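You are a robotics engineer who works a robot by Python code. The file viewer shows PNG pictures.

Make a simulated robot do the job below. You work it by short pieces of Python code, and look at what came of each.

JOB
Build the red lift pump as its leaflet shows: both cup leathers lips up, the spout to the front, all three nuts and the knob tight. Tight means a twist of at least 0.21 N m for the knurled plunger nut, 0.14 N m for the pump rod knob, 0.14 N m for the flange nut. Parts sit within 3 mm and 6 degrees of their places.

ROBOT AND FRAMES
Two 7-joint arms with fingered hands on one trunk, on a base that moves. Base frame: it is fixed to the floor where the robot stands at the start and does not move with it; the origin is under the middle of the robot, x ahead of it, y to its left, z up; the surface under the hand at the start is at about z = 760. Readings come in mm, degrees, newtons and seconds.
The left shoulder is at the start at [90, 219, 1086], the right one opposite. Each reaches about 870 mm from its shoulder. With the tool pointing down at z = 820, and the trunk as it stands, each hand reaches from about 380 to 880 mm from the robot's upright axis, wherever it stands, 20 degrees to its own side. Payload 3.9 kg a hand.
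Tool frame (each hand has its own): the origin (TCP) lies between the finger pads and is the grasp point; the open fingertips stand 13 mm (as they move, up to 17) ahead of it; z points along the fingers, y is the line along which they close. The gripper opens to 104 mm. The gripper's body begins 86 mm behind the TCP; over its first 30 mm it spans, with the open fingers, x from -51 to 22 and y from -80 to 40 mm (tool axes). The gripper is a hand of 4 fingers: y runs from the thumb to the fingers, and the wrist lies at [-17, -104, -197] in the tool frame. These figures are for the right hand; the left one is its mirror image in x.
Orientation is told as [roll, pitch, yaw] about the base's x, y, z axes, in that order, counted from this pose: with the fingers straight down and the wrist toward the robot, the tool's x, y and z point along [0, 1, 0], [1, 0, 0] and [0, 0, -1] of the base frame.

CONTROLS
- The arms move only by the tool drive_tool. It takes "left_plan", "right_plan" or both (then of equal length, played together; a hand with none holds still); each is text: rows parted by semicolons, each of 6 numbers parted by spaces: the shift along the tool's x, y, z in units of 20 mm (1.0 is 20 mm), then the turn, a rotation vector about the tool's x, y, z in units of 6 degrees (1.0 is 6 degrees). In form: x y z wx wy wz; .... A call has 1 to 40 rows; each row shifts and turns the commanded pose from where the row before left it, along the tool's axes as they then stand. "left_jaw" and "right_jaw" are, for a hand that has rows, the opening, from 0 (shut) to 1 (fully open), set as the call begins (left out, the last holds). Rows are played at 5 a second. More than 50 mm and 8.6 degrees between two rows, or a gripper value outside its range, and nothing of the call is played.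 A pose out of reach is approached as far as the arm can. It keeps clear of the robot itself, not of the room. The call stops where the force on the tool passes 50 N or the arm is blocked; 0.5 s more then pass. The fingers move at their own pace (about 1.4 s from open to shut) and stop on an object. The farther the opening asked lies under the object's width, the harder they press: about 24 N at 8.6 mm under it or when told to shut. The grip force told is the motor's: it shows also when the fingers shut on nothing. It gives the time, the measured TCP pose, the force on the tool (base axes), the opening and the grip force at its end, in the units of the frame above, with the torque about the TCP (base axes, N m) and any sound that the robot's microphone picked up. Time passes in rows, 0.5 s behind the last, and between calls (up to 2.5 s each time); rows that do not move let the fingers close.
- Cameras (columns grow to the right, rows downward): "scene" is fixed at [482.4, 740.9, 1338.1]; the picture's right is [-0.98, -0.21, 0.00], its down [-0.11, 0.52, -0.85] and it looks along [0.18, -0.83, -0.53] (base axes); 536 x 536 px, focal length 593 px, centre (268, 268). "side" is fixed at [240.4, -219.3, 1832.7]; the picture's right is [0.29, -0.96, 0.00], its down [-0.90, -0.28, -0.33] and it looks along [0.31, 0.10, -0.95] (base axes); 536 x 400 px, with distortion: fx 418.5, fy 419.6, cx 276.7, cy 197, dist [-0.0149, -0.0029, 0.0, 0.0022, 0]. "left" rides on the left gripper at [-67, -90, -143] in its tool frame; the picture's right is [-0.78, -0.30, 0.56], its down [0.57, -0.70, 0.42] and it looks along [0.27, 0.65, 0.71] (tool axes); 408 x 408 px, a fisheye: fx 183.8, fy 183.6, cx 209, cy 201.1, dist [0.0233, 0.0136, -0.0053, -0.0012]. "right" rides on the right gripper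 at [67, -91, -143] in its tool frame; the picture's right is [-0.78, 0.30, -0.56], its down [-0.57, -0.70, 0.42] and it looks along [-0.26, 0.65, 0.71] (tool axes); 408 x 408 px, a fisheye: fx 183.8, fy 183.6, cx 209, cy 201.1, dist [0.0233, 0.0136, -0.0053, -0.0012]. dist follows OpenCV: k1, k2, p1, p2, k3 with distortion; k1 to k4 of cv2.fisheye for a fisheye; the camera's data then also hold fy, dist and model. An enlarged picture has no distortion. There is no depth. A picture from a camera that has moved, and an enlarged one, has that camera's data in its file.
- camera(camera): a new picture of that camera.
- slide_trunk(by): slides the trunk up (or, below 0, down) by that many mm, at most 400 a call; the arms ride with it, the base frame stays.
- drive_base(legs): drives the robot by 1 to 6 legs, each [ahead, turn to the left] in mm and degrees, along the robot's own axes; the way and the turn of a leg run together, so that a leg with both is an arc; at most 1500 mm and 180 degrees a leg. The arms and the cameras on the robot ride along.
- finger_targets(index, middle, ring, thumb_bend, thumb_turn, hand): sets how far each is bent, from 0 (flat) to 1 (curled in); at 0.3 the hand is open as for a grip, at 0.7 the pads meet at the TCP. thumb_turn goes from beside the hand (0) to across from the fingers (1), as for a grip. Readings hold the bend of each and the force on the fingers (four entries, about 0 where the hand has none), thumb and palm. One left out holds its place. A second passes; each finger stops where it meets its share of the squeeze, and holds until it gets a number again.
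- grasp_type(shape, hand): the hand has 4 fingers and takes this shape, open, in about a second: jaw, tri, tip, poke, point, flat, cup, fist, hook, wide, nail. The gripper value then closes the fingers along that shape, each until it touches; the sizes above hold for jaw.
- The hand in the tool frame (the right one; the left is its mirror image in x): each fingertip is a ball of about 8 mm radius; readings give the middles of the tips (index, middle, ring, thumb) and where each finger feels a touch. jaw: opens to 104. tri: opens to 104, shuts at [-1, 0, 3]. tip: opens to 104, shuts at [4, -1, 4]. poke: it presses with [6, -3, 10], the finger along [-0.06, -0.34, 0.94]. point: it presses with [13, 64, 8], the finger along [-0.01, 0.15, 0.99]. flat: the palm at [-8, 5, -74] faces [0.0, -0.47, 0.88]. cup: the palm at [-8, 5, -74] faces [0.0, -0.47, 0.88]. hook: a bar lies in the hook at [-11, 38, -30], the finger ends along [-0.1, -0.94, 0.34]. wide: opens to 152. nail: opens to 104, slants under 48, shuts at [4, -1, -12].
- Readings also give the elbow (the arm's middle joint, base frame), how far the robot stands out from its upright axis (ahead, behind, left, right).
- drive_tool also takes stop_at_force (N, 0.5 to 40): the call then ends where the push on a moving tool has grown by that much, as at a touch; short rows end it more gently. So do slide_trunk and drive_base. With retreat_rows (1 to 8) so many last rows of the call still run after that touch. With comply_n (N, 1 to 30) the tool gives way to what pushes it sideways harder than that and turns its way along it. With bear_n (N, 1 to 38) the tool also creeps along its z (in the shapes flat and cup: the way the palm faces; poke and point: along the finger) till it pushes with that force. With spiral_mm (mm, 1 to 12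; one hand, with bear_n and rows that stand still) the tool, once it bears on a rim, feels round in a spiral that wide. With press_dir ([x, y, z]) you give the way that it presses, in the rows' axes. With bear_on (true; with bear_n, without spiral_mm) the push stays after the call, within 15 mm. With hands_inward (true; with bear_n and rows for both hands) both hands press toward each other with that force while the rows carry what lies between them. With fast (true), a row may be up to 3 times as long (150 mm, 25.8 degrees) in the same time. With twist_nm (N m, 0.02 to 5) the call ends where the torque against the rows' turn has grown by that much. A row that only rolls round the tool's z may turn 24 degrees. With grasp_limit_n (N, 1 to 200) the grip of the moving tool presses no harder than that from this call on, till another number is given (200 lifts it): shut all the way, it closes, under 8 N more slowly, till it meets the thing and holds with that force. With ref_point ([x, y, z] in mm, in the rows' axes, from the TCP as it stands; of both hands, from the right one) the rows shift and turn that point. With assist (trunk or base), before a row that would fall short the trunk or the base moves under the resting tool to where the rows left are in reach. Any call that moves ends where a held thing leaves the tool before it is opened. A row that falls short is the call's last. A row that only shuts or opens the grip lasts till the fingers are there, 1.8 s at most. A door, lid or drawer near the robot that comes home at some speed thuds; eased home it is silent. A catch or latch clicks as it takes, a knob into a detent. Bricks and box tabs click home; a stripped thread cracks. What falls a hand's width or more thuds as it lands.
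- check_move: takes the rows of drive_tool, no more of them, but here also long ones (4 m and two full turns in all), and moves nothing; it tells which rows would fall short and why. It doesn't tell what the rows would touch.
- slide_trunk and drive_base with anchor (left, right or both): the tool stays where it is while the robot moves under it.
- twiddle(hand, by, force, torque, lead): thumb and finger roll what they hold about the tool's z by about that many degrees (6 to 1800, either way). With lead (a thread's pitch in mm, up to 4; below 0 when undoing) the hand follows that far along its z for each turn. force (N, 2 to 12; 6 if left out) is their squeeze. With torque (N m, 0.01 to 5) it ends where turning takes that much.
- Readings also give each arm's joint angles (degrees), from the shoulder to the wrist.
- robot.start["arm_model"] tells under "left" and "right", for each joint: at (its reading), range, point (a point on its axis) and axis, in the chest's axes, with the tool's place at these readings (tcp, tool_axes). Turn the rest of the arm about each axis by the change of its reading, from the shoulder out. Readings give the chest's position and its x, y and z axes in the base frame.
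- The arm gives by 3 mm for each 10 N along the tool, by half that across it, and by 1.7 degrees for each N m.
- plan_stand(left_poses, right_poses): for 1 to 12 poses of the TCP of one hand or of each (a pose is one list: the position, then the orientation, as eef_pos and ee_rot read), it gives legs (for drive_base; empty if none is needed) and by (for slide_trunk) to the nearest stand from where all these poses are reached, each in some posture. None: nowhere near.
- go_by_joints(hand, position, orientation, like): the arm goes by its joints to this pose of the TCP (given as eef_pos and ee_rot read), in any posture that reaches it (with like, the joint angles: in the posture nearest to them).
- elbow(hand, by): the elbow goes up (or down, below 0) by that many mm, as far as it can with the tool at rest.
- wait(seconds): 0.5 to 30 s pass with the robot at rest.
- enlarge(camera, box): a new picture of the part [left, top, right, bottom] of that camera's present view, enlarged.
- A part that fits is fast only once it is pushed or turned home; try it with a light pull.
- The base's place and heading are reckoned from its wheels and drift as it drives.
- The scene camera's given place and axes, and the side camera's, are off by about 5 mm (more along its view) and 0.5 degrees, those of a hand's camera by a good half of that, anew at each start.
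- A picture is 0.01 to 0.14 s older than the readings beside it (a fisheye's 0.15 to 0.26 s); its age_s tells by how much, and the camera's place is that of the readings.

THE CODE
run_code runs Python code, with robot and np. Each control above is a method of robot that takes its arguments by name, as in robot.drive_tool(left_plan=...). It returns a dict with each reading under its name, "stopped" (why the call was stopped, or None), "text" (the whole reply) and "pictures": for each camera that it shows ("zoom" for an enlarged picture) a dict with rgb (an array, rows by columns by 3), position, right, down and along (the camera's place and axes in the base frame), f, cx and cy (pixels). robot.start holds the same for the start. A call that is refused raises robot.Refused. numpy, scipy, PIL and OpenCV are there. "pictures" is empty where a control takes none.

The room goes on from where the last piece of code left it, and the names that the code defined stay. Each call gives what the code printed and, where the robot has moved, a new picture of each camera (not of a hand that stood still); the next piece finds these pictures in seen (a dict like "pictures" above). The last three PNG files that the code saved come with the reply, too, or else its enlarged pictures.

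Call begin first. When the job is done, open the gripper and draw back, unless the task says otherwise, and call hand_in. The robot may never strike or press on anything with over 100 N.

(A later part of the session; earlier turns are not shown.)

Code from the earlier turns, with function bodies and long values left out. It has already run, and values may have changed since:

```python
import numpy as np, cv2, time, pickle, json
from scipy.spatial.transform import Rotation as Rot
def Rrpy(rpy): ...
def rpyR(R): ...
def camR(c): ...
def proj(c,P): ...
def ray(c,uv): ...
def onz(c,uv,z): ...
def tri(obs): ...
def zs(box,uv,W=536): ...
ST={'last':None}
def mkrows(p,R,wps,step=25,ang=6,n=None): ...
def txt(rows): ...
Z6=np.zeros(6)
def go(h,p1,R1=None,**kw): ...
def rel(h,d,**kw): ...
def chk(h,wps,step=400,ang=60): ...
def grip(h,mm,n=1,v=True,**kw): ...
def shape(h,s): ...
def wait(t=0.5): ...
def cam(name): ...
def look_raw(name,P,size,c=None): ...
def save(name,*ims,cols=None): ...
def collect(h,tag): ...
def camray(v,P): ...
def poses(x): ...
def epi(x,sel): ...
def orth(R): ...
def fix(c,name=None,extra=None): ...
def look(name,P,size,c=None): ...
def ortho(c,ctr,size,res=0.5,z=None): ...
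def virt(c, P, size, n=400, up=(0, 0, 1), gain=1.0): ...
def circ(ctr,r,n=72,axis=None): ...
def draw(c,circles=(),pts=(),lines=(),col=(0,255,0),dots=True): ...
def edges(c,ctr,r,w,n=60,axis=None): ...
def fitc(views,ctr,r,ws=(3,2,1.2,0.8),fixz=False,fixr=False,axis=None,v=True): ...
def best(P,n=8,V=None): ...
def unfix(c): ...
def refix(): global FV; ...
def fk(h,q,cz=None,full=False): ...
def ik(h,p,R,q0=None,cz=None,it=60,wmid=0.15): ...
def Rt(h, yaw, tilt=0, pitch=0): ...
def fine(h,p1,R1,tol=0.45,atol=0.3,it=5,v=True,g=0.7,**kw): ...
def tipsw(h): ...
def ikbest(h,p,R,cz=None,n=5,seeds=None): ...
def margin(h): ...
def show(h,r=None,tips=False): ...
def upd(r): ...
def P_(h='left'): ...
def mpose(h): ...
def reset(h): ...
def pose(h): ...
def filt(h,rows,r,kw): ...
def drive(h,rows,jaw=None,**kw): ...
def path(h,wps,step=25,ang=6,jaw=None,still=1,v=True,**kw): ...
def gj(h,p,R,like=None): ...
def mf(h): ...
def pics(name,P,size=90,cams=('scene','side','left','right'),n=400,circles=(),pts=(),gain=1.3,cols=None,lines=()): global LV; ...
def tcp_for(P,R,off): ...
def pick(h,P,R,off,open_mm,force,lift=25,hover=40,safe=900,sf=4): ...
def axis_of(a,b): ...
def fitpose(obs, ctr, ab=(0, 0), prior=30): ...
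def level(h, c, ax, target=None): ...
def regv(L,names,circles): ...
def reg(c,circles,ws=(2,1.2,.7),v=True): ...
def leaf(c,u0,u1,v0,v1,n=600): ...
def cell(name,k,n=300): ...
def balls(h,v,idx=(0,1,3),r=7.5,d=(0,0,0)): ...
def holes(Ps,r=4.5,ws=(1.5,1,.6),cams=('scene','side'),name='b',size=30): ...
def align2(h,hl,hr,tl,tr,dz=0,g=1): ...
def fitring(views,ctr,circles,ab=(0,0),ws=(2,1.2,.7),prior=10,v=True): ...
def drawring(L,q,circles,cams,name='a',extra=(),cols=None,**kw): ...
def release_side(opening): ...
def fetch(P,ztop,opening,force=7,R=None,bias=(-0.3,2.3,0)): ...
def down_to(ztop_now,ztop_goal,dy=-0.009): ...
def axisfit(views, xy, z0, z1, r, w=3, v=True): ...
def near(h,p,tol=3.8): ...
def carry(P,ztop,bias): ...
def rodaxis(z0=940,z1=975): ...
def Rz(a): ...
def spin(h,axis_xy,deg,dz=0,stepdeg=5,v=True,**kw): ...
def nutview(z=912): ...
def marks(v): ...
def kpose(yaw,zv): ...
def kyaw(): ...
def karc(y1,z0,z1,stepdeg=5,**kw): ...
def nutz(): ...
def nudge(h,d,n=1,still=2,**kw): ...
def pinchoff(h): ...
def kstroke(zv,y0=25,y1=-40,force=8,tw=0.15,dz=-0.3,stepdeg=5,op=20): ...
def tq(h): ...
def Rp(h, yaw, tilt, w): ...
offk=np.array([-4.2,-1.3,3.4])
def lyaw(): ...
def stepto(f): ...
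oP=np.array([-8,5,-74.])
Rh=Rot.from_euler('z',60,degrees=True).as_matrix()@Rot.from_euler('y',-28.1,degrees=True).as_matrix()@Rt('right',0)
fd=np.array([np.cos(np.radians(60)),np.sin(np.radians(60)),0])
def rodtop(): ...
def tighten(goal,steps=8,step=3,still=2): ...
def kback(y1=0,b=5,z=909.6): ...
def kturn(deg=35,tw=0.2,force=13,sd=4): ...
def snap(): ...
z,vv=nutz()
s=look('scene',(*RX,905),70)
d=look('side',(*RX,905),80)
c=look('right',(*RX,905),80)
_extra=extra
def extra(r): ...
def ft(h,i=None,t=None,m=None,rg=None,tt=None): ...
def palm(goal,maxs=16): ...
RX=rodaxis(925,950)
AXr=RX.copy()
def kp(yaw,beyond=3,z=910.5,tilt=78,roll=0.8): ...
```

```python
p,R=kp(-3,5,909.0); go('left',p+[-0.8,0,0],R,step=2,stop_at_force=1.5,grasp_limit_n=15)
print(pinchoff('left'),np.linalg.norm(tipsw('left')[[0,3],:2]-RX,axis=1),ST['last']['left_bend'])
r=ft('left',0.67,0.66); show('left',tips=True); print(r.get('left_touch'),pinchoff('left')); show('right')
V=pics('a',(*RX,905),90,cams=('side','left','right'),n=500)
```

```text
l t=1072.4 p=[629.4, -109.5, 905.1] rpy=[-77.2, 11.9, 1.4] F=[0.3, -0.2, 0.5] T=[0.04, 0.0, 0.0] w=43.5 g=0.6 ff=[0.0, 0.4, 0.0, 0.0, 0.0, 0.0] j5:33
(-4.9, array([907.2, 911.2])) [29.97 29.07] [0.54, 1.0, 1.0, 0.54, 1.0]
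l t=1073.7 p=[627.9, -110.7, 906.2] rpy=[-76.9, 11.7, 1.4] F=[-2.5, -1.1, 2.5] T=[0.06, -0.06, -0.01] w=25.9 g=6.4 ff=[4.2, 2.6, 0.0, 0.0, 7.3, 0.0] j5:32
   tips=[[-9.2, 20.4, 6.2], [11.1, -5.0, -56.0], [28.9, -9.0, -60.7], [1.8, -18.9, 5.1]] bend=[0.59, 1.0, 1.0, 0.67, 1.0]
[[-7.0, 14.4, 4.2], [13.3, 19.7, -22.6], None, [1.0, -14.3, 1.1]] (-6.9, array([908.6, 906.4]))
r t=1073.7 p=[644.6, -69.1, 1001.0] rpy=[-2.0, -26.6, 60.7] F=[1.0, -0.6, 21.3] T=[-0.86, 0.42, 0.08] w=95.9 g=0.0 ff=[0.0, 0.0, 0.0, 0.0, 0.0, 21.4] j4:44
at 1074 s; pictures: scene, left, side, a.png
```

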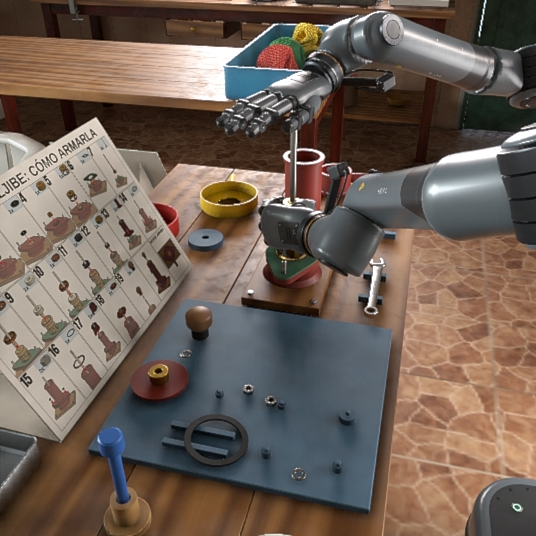

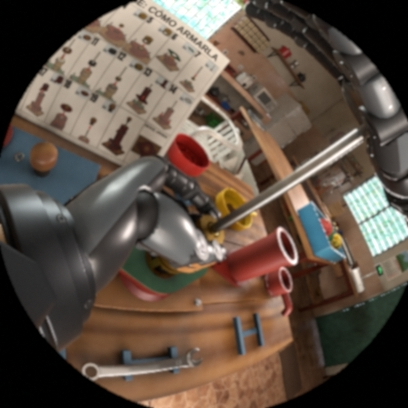

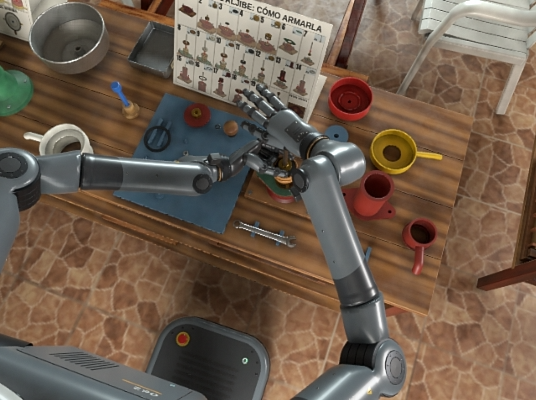

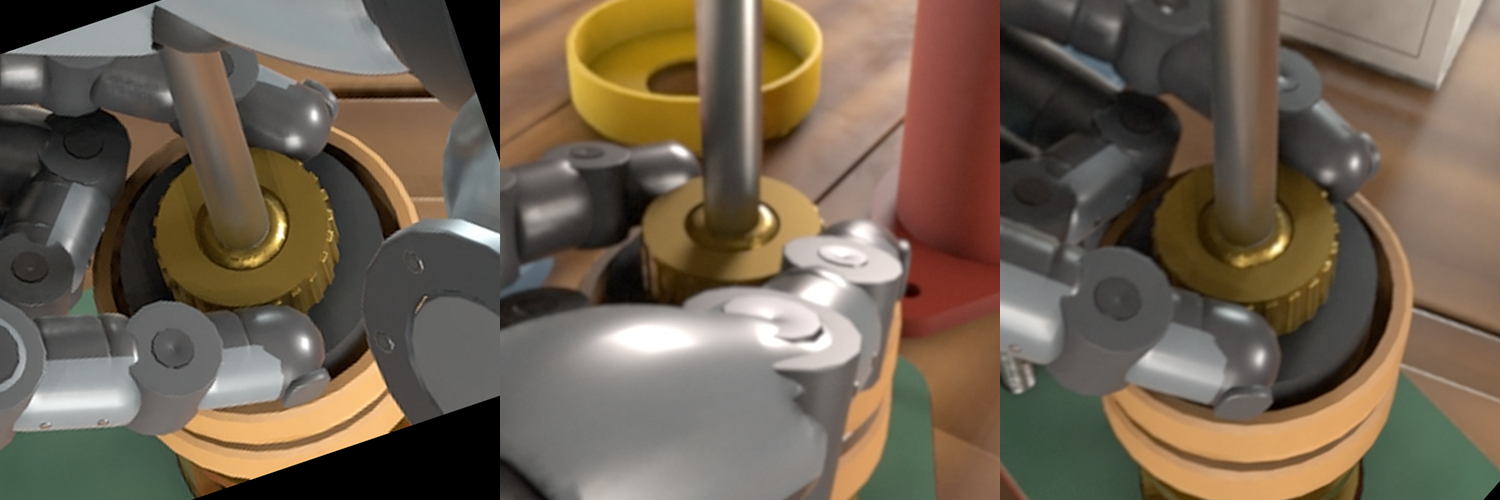

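```python
ft('left',0.56,0.57)
nudge('left',(0.3,2.6,1.0),still=2); show('left',tips=True); print(pinchoff('left'))
r=ft('left',0.62,0.62); print(r['left_finger forces'])
r=grip('left',14,n=3,grasp_limit_n=15); print(r.get('left_touch'),mf('left'),pinchoff('left'),tq('left')); show('right')
V=pics('a',(*RX,905),90,cams=('side','left','right'),n=500)
```

```text
l t=1075.9 p=[627.6, -105.8, 906.6] rpy=[-77.1, 11.9, 1.3] F=[0.1, 0.7, 0.4] T=[0.02, 0.0, -0.02] w=39.5 g=0.0 ff=[0.0, 0.0, 0.1, 0.1, 0.0, 0.0] j5:33
   tips=[[-9.2, 26.6, 4.3], [11.3, -6.9, -56.6], [28.9, -9.0, -60.7], [-0.1, -27.5, 3.5]] bend=[0.55, 1.0, 1.0, 0.56, 1.0]
(-2.6, array([908.8, 911.4]))
[5.6, 0.0, 0.0, 0.0, 8.1, 0.1]
l t=1078.1 p=[625.8, -106.3, 907.2] rpy=[-77.2, 12.0, 1.2] F=[-2.8, -0.5, 1.6] T=[-0.01, 0.12, -0.03] w=22.2 g=15.3 ff=[13.5, 0.1, 0.1, 0.0, 15.8, 0.1] j5:33
   tips=[[-8.9, 18.7, 3.5], [10.6, -3.2, -54.5], [29.9, -7.0, -62.2], [0.7, -19.8, 3.1]] bend=[0.61, 0.99, 1.0, 0.63, 1.0]
[[-7.3, 14.7, 4.1], None, None, [-0.1, -14.0, 4.5]] [-2.35, -0.05, 1.15] (-1.9, array([910.3, 909.2])) -0.023
r t=1078.1 p=[644.8, -69.3, 1001.0] rpy=[-2.2, -26.8, 60.6] F=[1.4, -0.6, 21.9] T=[-0.85, 0.41, 0.08] w=95.9 g=0.0 ff=[0.1, 0.0, 0.1, 0.0, 0.0, 21.5] j4:44
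at 1078 s; pictures: scene, left, side, a.png
```

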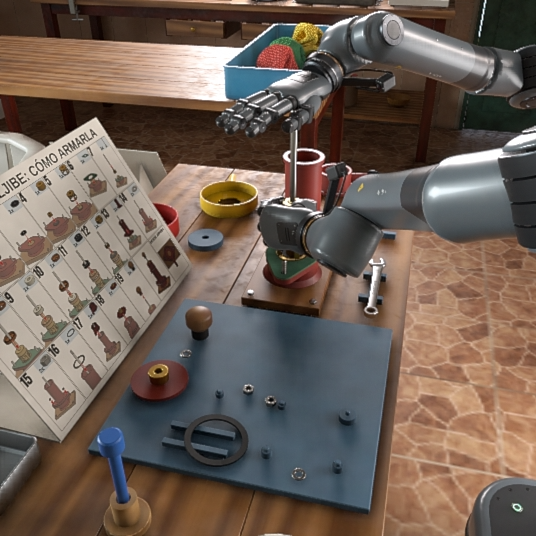

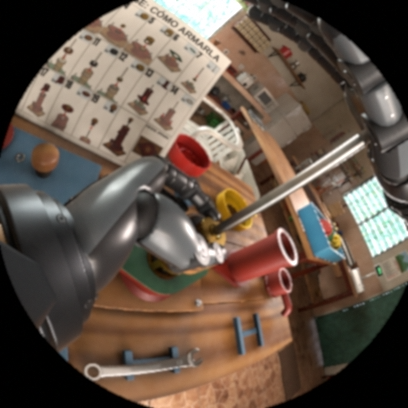

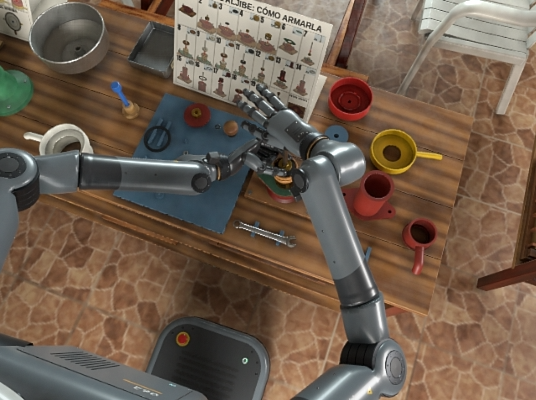

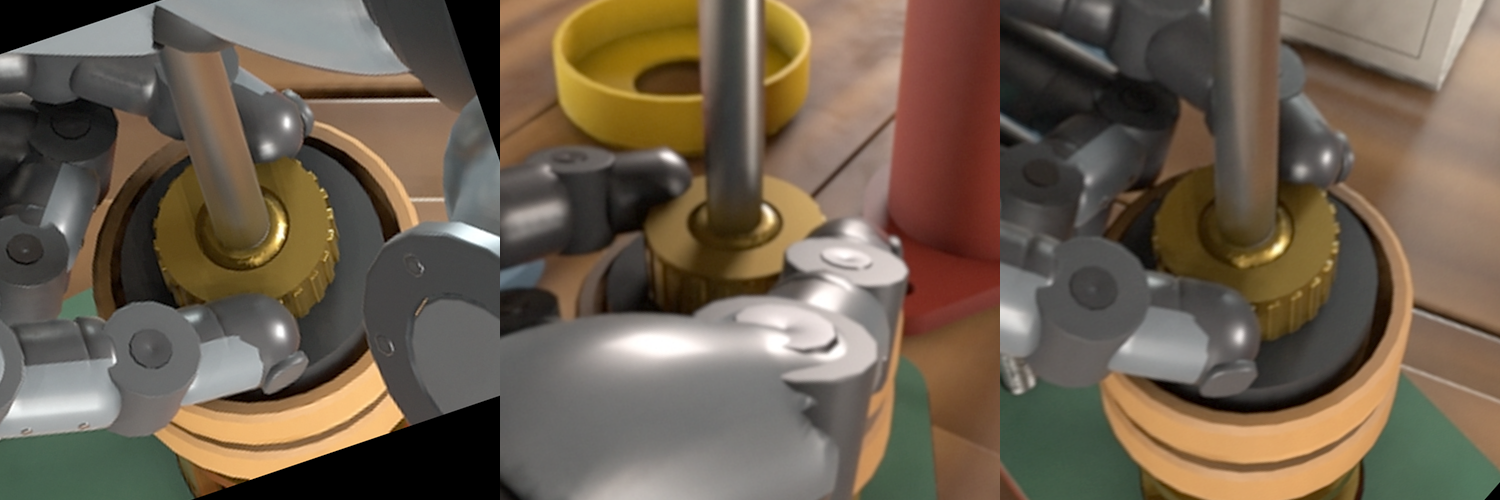

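```python
nudge('left',(-0.6,0,-0.4),still=1)
def tighten(goal,steps=8,step=3,still=2):
    for i in range(steps):
        r=spin('left',AXr,-step,dz=-0.012,v=False,still=still)
        t=tq('left'); print(f"yaw={lyaw():.0f} T={t} F={mf('left')} wL={r['left_gripper_width']} g={r['left_finger_force']} {r['left_finger forces']} {pinchoff('left')} FR={r['right_contact_force']} TR={r['right_torque'][2]} {margin('left')}")
        if r['stopped'] or t>=goal or np.linalg.norm(mf('left'))>8 or r['left_finger forces'][0]<7 or r['left_gripper_width']<19: break
tighten(0.31,8,3,still=2)
V=pics('a',(*RX,905),90,cams=('side','left','right'),n=500)
```

```text
yaw=-6 T=0.037 F=[-1.45, -0.86, 2.8] wL=22.1 g=15.3 [14.5, 0.1, 0.0, 0.1, 15.5, 0.1] (-2.1, array([909.6, 909.1])) FR=[0.6, -0.4, 22.4] TR=0.03 j5:42
yaw=-9 T=0.031 F=[-1.38, 0.77, 2.84] wL=22.1 g=15.3 [14.2, 0.0, 0.0, 0.0, 16.4, 0.1] (-2.0, array([908.8, 909.2])) FR=[1.3, -1.2, 21.9] TR=0.08 j5:54
yaw=-12 T=0.009 F=[-0.83, 0.91, 2.35] wL=22.5 g=14.5 [15.7, 0.0, 0.0, 0.0, 16.2, 0.0] (-2.0, array([910.2, 909.1])) FR=[0.1, -0.3, 21.8] TR=0.07 j2:53
yaw=-15 T=0.063 F=[-0.8, -0.24, 1.9] wL=22.5 g=15.1 [15.7, 0.0, 0.1, 0.0, 15.9, 0.0] (-2.0, array([908.9, 909.2])) FR=[1.4, -1.4, 20.9] TR=0.03 j2:51
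yaw=-18 T=0.043 F=[-0.52, -0.56, 1.81] wL=22.5 g=14.6 [15.9, 0.0, 0.0, 0.0, 15.5, 0.1] (-1.7, array([909.9, 909.2])) FR=[1.2, -0.6, 20.6] TR=0.09 j2:48
yaw=-20 T=0.043 F=[-0.74, 0.02, 0.69] wL=23.5 g=6.7 [8.2, 0.1, 0.0, 0.0, 8.3, 0.0] (-1.1, array([910.1, 909. ])) FR=[0.9, -0.2, 21.5] TR=0.05 j2:46
yaw=-23 T=0.051 F=[-0.67, 0.95, 1.23] wL=22.5 g=7.2 [8.4, 0.1, 0.0, 0.1, 9.5, 0.0] (-1.3, array([910.1, 910.1])) FR=[1.8, -0.8, 22.6] TR=0.06 j2:44
yaw=-25 T=0.002 F=[-0.73, 0.1, 0.69] wL=23.5 g=7.4 [9.0, 0.0, 0.0, 0.1, 9.1, 0.0] (-1.6, array([910.1, 910.5])) FR=[2.0, 0.5, 21.1] TR=0.03 j2:42
at 1085 s; pictures: scene, left, side, a.png
```

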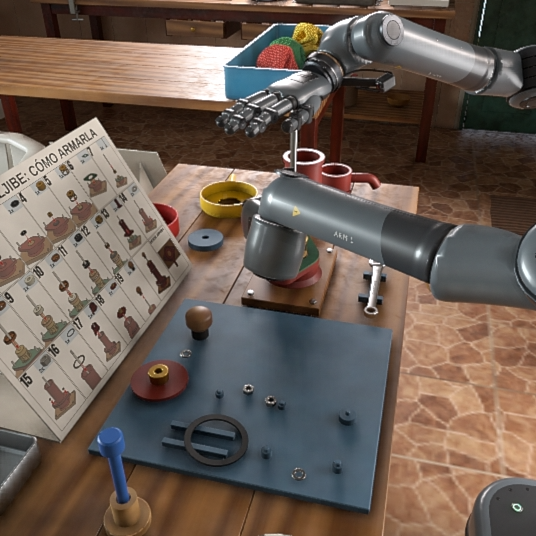

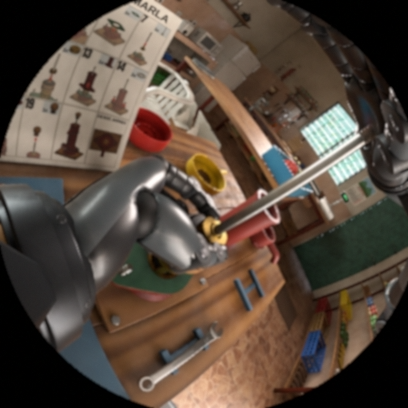

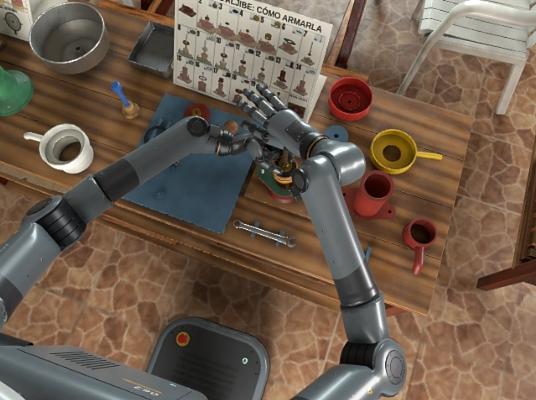

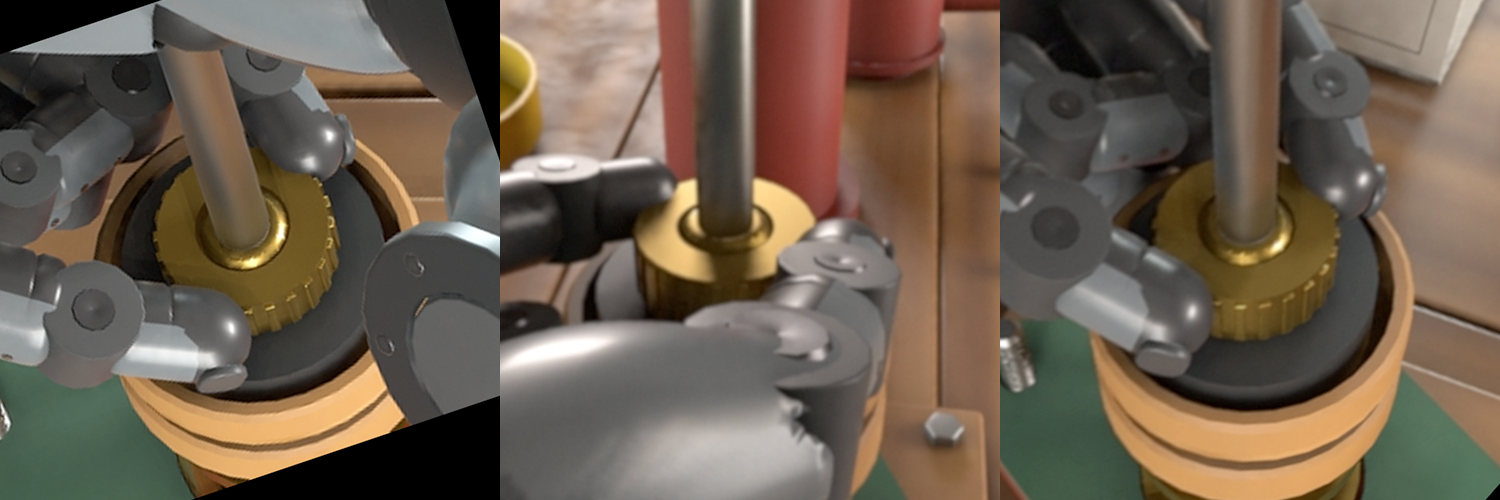

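```python
def rs():
    c=look('right',(*RX,885),90); s=look('scene',(*RX,862),80); d=look('side',(*RX,890),90); return c,s,d
A0=rs(); tighten(0.31,2,3); A1=rs()
def vv(A): return [virt(A[0],(*RX,890),80,600,gain=1.6),virt(A[2],(*RX,895),80,600,gain=1.6)]
v0=vv(A0); v1=vv(A1)
dif=[np.clip(128+3*(a['rgb'].astype(int)-b['rgb'].astype(int)),0,255).astype(np.uint8) for a,b in zip(v0,v1)]
save('a',v0[0],v1[0],dif[0]); save('b',v0[1],v1[1],dif[1])
```

```text
yaw=-28 T=0.021 F=[-0.48, -0.27, 1.56] wL=22.8 g=7.1 [7.3, 0.1, 0.0, 0.1, 8.1, 0.1] (-1.7, array([910.1, 910.5])) FR=[0.7, -0.9, 21.4] TR=-0.01 j2:39
yaw=-31 T=0.033 F=[-1.37, 0.21, 0.38] wL=22.8 g=6.8 [8.2, 0.0, 0.0, 0.0, 9.0, 0.1] (-1.8, array([910.1, 910.5])) FR=[0.4, -1.4, 21.5] TR=0.06 j2:37
at 1087 s; pictures: scene, left, side, a.png, b.png
```

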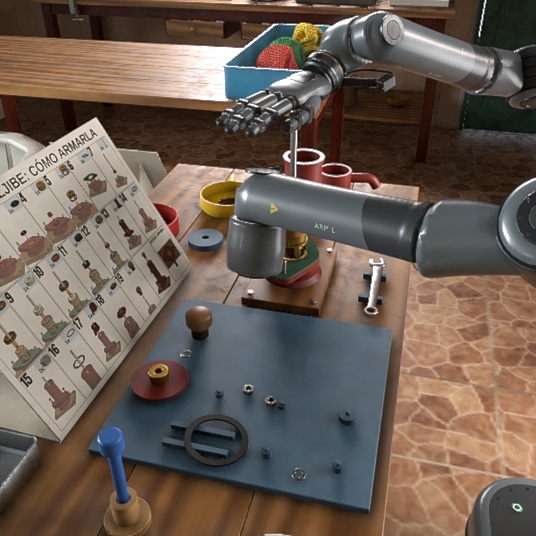

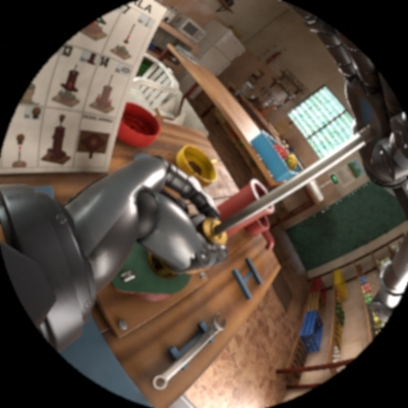

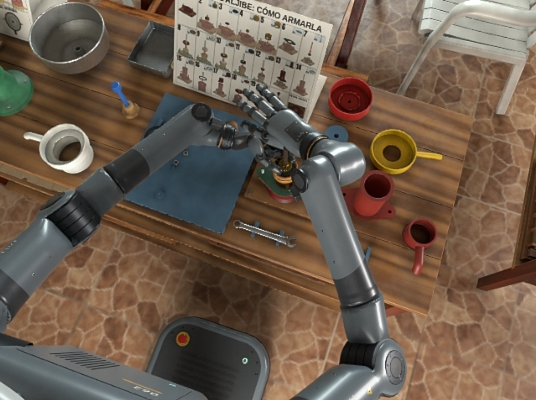

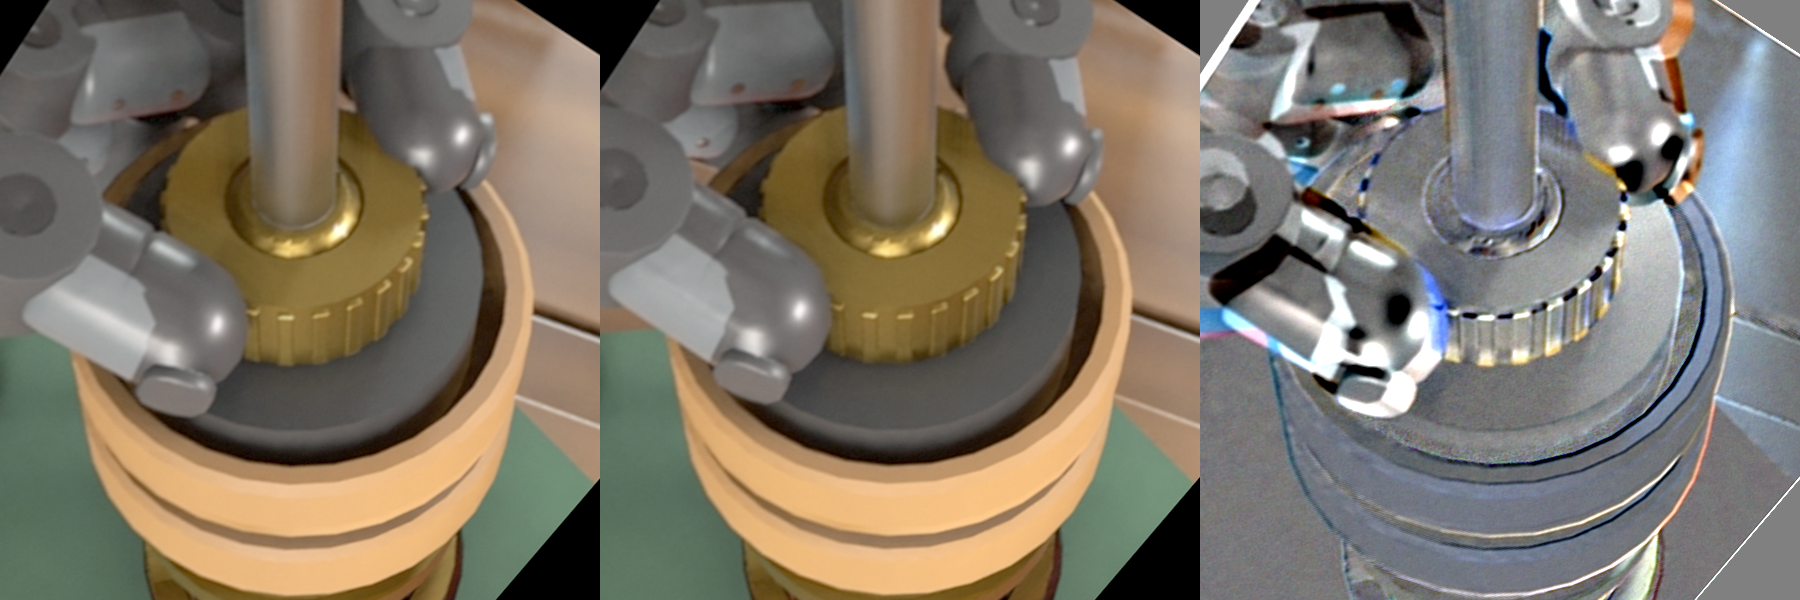

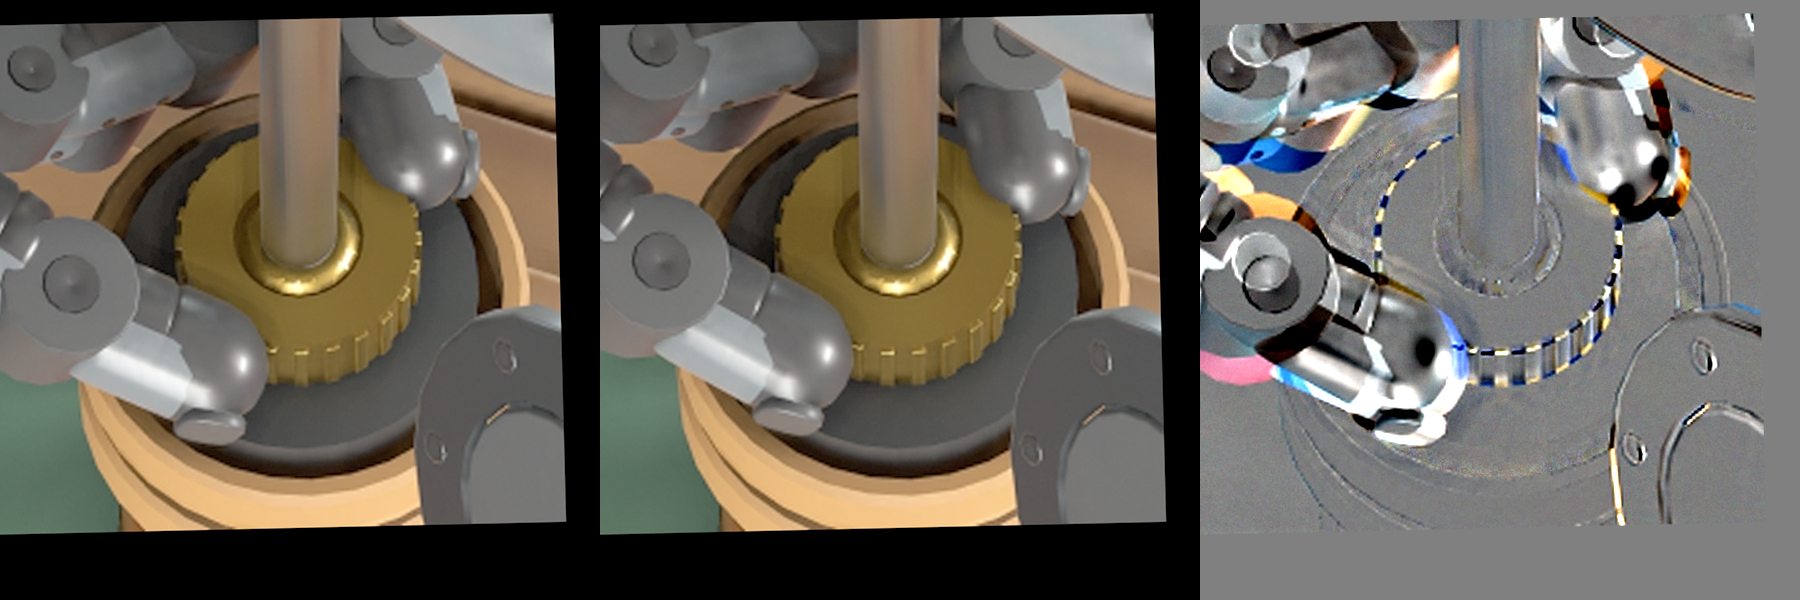

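```python
def kback(y1=-3,b=3.8,z=909.2):
    ft('left',0.555,0.56,1,1); nudge('left',(0,0,0),still=1); reset('left')
    y0=lyaw(); ys=np.linspace(y0,y1,6)[1:]
    w=[(kp(y,b-1.5,z+0.5)[0]+Rz(y)@[-1.2,0,0],kp(y)[1]) for y in ys]; w.append((kp(y1,b,z)[0]+Rz(y1)@[-1.2,0,0],kp(y1)[1]))
    r=path('left',w,step=20,ang=7,v=False,stop_at_force=3,still=2); assert not r['stopped']
    po=pinchoff('left'); print('  at',po,r['left_finger forces'],margin('left'))
def kturn(deg=35,tw=0.15,force=13,sd=4):
    r=ft('left',0.615,0.615)
    r=grip('left',15,n=1,v=False,grasp_limit_n=force); print('  grip',r['left_finger forces'],mf('left'),pinchoff('left'))
    assert r['left_finger forces'][0]>5
    r=spin('left',AXr,-deg,dz=-0.004*deg,stepdeg=sd,v=False,still=2,twist_nm=tw)
    print(f"yaw={lyaw():.0f} T={tq('left')} F={mf('left')} wL={r['left_gripper_width']} g={r['left_finger_force']} {r['left_finger forces']} {pinchoff('left')} FR={r['right_contact_force']} TR={r['right_torque'][2]} {margin('left')} {r['stopped']}")
    return r
for i in range(2):
    kback(); r=kturn()
    if r['stopped'] or tq('left')>0.13 or r['left_finger forces'][0]<5 or r['left_gripper_width']<20.5: break
V=pics('a',(*RX,905),90,cams=('side','left','right'),n=500)
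```

```text
>> stopped in row 7 (left hand): the force on the tool changed by as much as was asked; the commanded pose now lies on the row's line, as far along as the tool got
Traceback (most recent call last):
  File "code168", line 15, in <module>
    kback(); r=kturn()
    ~~~~~^^
  File "code168", line 5, in kback
    r=path('left',w,step=20,ang=7,v=False,stop_at_force=3,still=2); assert not r['stopped']
                                                                           ^^^^^^^^^^^^^^^^
AssertionError
at 1091 s; pictures: scene, left, side
```

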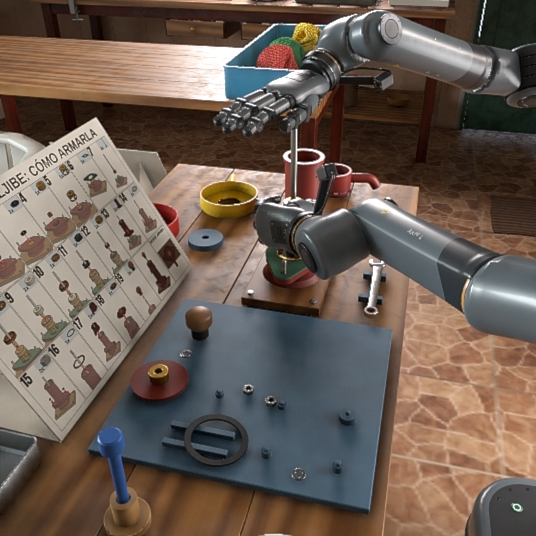

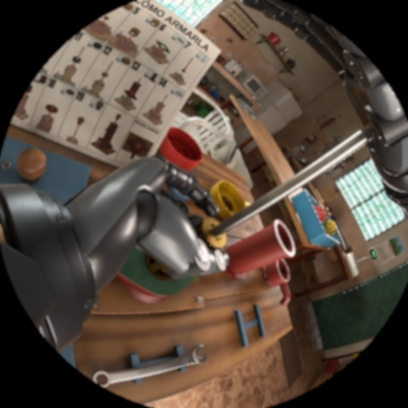

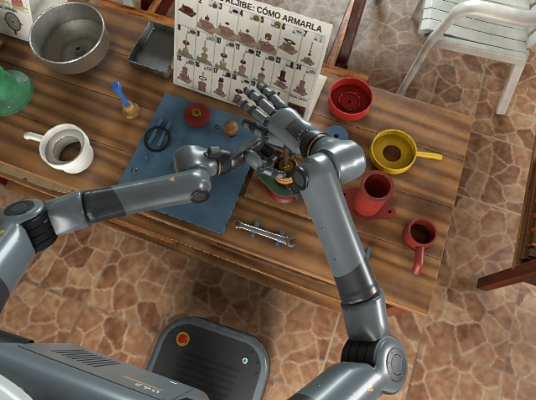

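```python
print(ST['last']['text']); 
print(rodtop())
V=pics('a',(*RX,905),110,cams=('side','left','right'),n=500); V=pics('b',(*RX,1075),120,cams=('scene','left','right'),n=400)
```

```text
clock: 1090.8
left_eef_pos: [627.6, -110.6, 909.6]
left_ee_rot: [-77.1, 12.0, -3.8]
left_contact_force: [-1.1, 0.5, -0.2]
left_torque: [-0.01, -0.02, 0.02]
left_gripper_width: 40.1
left_finger_force: 0.0
left_shape: fingers
left_bend: [0.55, 1.0, 1.0, 0.55, 1.0]
left_finger forces: [0.0, 0.0, 0.0, 0.1, 0.0, 0.1]
left_fingertips: [[-9.2, 27.0, 4.1], [11.9, -7.3, -56.3], [29.9, -10.2, -62.3], [1.8, -27.1, 3.6]]
left_joint angles: [43.0, 30.1, -62.4, 82.8, 69.0, -8.0, 75.1]
left_elbow: [292.3, 317.0, 1048.2]
right_eef_pos: [647.6, -69.9, 1002.8]
right_ee_rot: [-2.5, -26.2, 60.8]
right_contact_force: [-0.6, -0.8, 3.6]
right_torque: [-0.13, 0.04, 0.0]
right_gripper_width: 95.9
right_finger_force: 0.1
right_shape: flat
right_bend: [0.0, 0.0, 0.0, 0.7, 0.0]
right_finger forces: [0.0, 0.0, 0.0, 0.0, 0.1, 3.3]
right_fingertips: [[17.0, 95.1, -23.8], [-10.7, 105.1, -18.9], [-39.7, 97.6, -22.9], [41.4, 55.9, -46.6]]
right_joint angles: [34.6, 40.8, -26.7, 100.6, 76.8, -49.4, -26.3]
right_elbow: [254.4, -383.4, 1058.4]
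left joints allow a turn about the tool's z of: [60.0, -90.0]
trunk travel left (down, up): [-676.0, 264.0]
robot x, y, heading: [-0.8, -0.2, -0.2]
stands out: [728.0, 235.0, 392.0, 462.0]
chest position: [-2.2, -0.7, 1223.6]
chest axes: [[1.0, -0.0017, 0.0015], [0.0017, 1.0, -0.0002], [-0.0015, 0.0002, 1.0]]
stops so far: 1, the hardest at 73 N
stopped in row 7 (left hand): the force on the tool changed by as much as was asked; the commanded pose now lies on the row's line, as far along as the tool got
[ 628.73 -108.24]
at 1091 s; pictures: a.png, b.png
```

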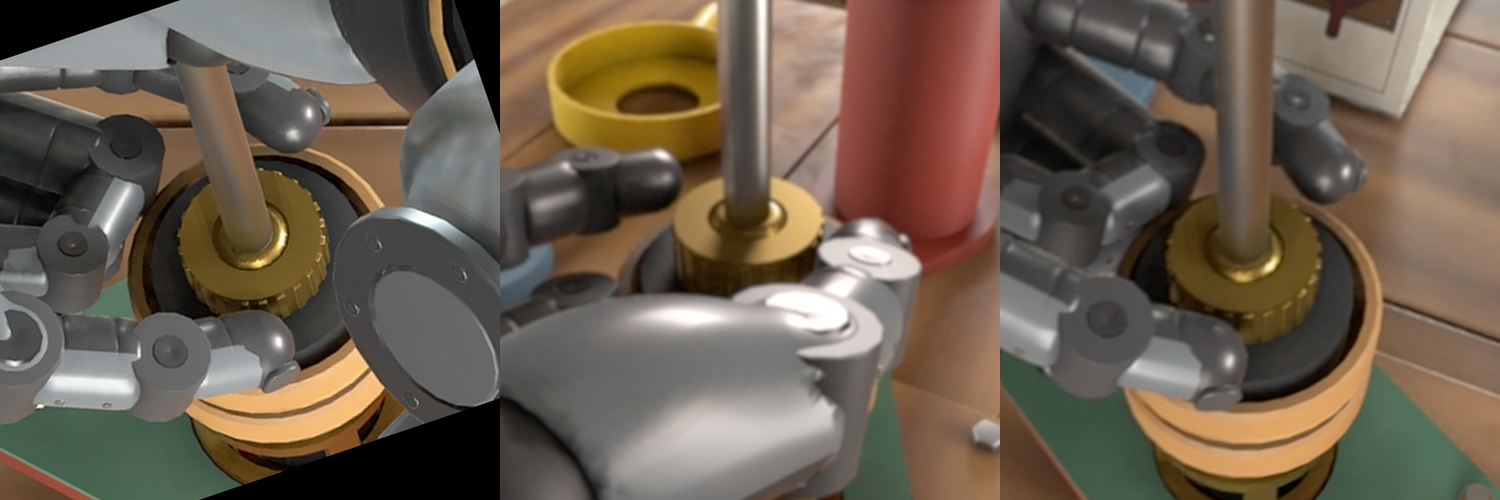

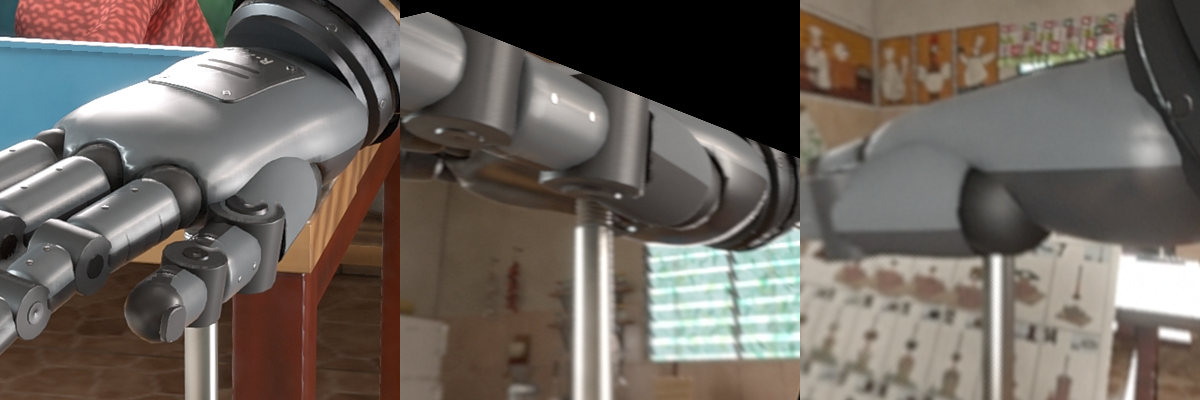

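```python
reset('left'); reset('right')
p,R=pose('left'); zl=R[:,2].copy(); zl[2]=0; zl/=np.linalg.norm(zl)
go('left',p-zl*22+[0,0,4],R,step=6,v=False)
nudge('right',(0,0,12),n=3,still=2)
RX=rodaxis(925,950); AXr=RX.copy()
go('right',tcp_for(np.r_[RX,1082]+fd*16,Rh,oP),Rh,step=4,v=False)
go('right',tcp_for(np.r_[RX,1072]+fd*16,Rh,oP),Rh,step=3)
r=drive('right',[Z6]*10,bear_n=22,bear_on=True); show('right'); print(mf('right'),rodtop()); RX=rodaxis(925,950); AXr=RX.copy()
print(r['text'][-400:])
```

```text
axis [ 628.05 -110.54] [1.45 1.15]
r t=1096.5 p=[644.2, -66.4, 1005.3] rpy=[0.0, -28.2, 60.3] F=[1.1, -0.5, 5.4] T=[-0.2, 0.07, 0.05] w=95.9 g=0.1 ff=[0.0, 0.1, 0.1, 0.0, 0.0, 4.4] j4:44
r t=1098.7 p=[643.9, -67.7, 1002.8] rpy=[-1.0, -27.5, 60.7] F=[2.3, -1.3, 23.3] T=[-0.94, 0.5, 0.09] w=95.9 g=0.0 ff=[0.1, 0.0, 0.1, 0.0, 0.0, 22.8] j4:44
[1.47, -0.98, 18.54] [ 626.95 -109.73]
axis [ 627.4  -110.31] [ 0.6 -0.4]
49.5, -27.7]
right_elbow: [253.7, -381.9, 1052.1]
right joints allow a turn about the tool's z of: [150.0, -160.0]
trunk travel left (down, up): [-676.0, 264.0]
robot x, y, heading: [-0.8, -0.2, -0.2]
stands out: [725.0, 235.0, 411.0, 461.0]
chest position: [-3.5, -0.2, 1222.9]
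chest axes: [[1.0, -0.0017, 0.0026], [0.0017, 1.0, -0.0004], [-0.0026, 0.0004, 1.0]]
stops so far: 1, the hardest at 73 N
at 1099 s; pictures: scene, right, left, side, 2289_zoom.png, 2291_zoom.png, 2293_zoom.png
```

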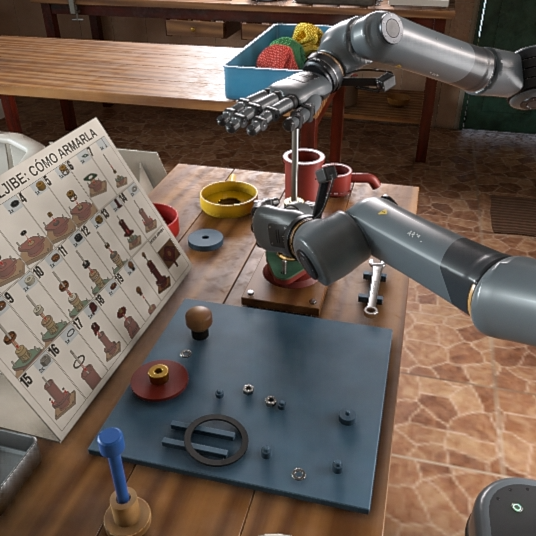

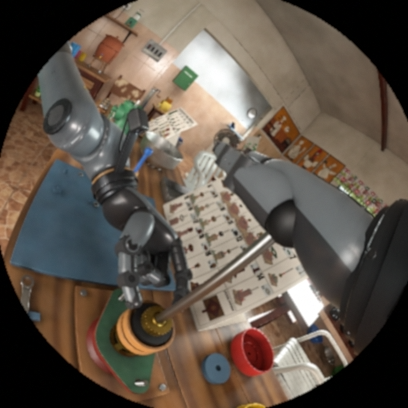

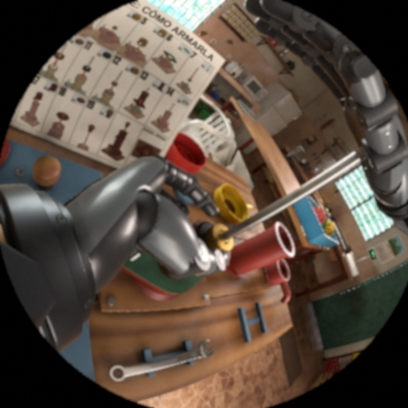

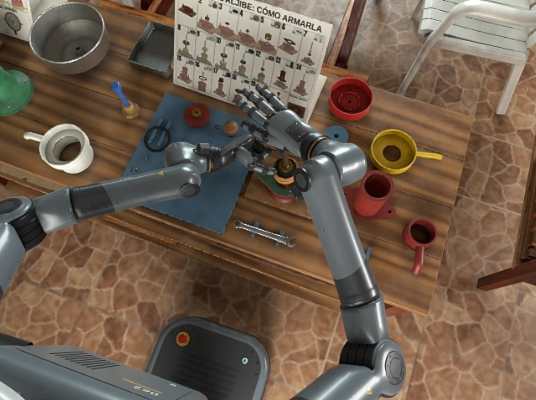

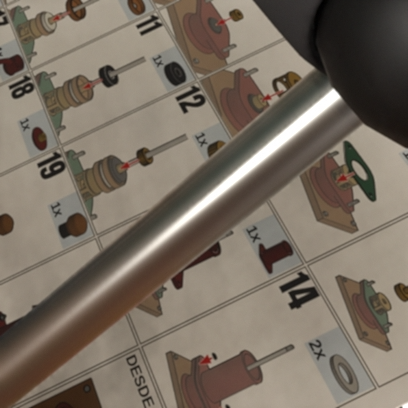

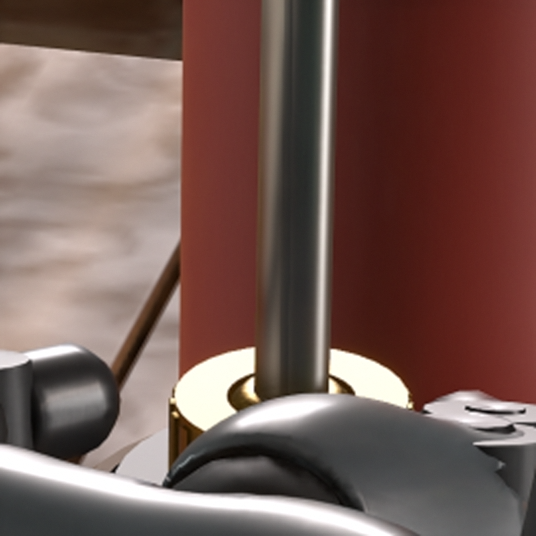

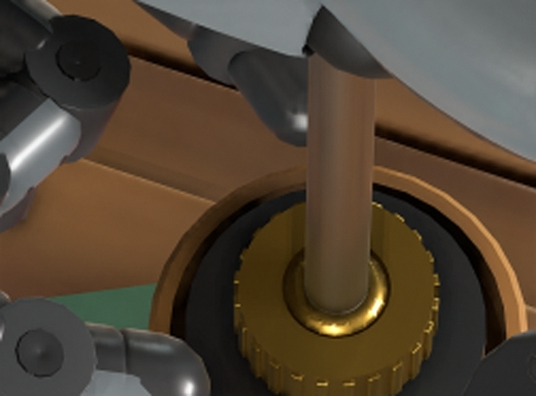

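```python
RX=np.array([627.5,-110.4]); AXr=RX.copy()
def kp(yaw,beyond=3,z=910.5,tilt=70,roll=0.8):
    R=Rz(yaw)@Rot.from_euler('y',roll,degrees=True).as_matrix()@Rp('left',0,tilt,28); zf_=R[:,2].copy(); zf_[2]=0; zf_/=np.linalg.norm(zf_)
    return tcp_for(np.r_[RX,z]+zf_*beyond,R,offk),R
def kback(y1=-3,b=4.2,z=908.8):
    ft('left',0.545,0.55,1,1); nudge('left',(0,0,0),still=1); reset('left')
    y0=lyaw(); ys=np.linspace(y0,y1,7)[:]
    w=[(kp(y,-2,z+1.5)[0]+Rz(y)@[-0.8,0,0],kp(y)[1]) for y in ys]
    r=path('left',w,step=20,ang=7,v=False,still=1); assert not r['stopped']
    r=go('left',kp(y1,b,z)[0]+Rz(y1)@[-0.8,0,0],kp(y1)[1],step=3,v=False,still=2)
    po=pinchoff('left'); print('  at',po,r['left_finger forces'],mf('left'),margin('left'))
path('left',[kp(-3,-15,913)],step=5,ang=3,v=False)
kback(); r=kturn()
V=pics('a',(*RX,905),90,cams=('side','left','right'),n=500)
```

```text
at (-4.0, array([907.3, 907.8])) [0.1, 0.1, 0.0, 0.1, 0.0, 0.0] [0.12, -0.05, 0.11] j2:45
  grip [8.5, 0.0, 0.0, 0.1, 11.5, 0.1] [-2.9, 1.66, 1.29] (-2.3, array([909.2, 907.3]))
yaw=-39 T=-0.003 F=[5.17, 8.22, 4.91] wL=22.4 g=7.5 [5.0, 0.1, 0.0, 0.0, 5.1, 0.0] (3.0, array([911.7, 910.1])) FR=[-0.6, -3.2, 22.8] TR=-0.01 j2:37 None
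at 1110 s; pictures: scene, left, side, a.png
```

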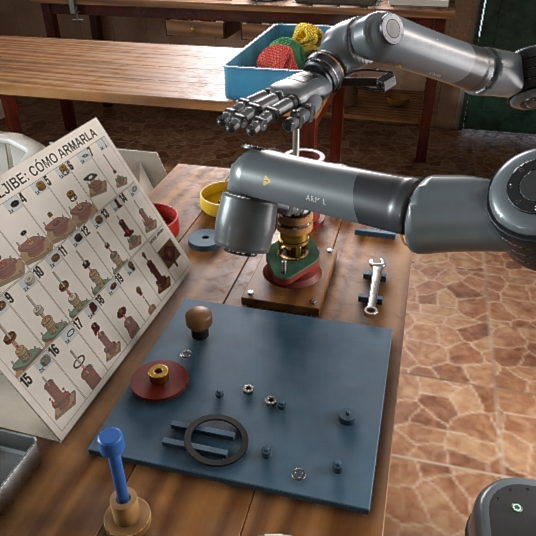

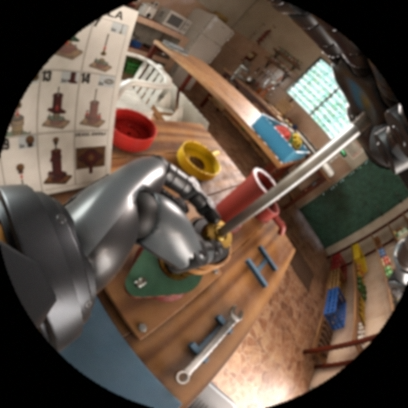

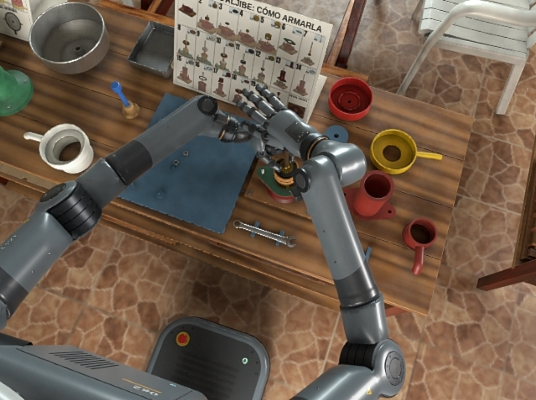

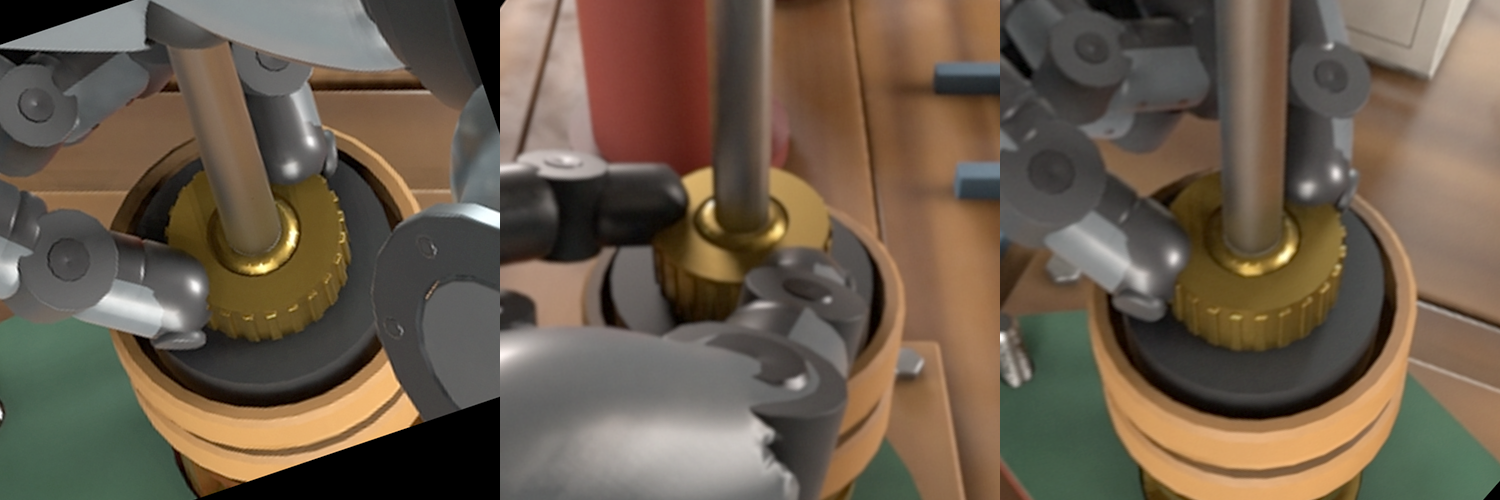

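```python
ft('left',0.545,0.55,1,1); wait(0.6); show('right'); RX=rodaxis(925,950); AXr=RX.copy(); print(rodtop())
kback(-3,7.0,908.8); V=pics('a',(*RX,905),90,cams=('side','left','right'),n=500)
```

```text
r t=1112.1 p=[643.8, -67.5, 1002.6] rpy=[-0.9, -27.2, 60.6] F=[-0.1, -1.7, 22.3] T=[-0.9, 0.3, 0.05] w=95.9 g=0.1 ff=[0.0, 0.1, 0.1, 0.0, 0.0, 22.4] j4:44
axis [ 629.09 -111.4 ] [-1.4  1.4]
[ 626.45 -110.49]
  at (-5.4, array([906.8, 906.6])) [0.0, 0.0, 0.0, 0.0, 0.0, 0.0] [0.51, 0.29, 0.04] j2:46
at 1119 s; pictures: scene, left, side, a.png
```

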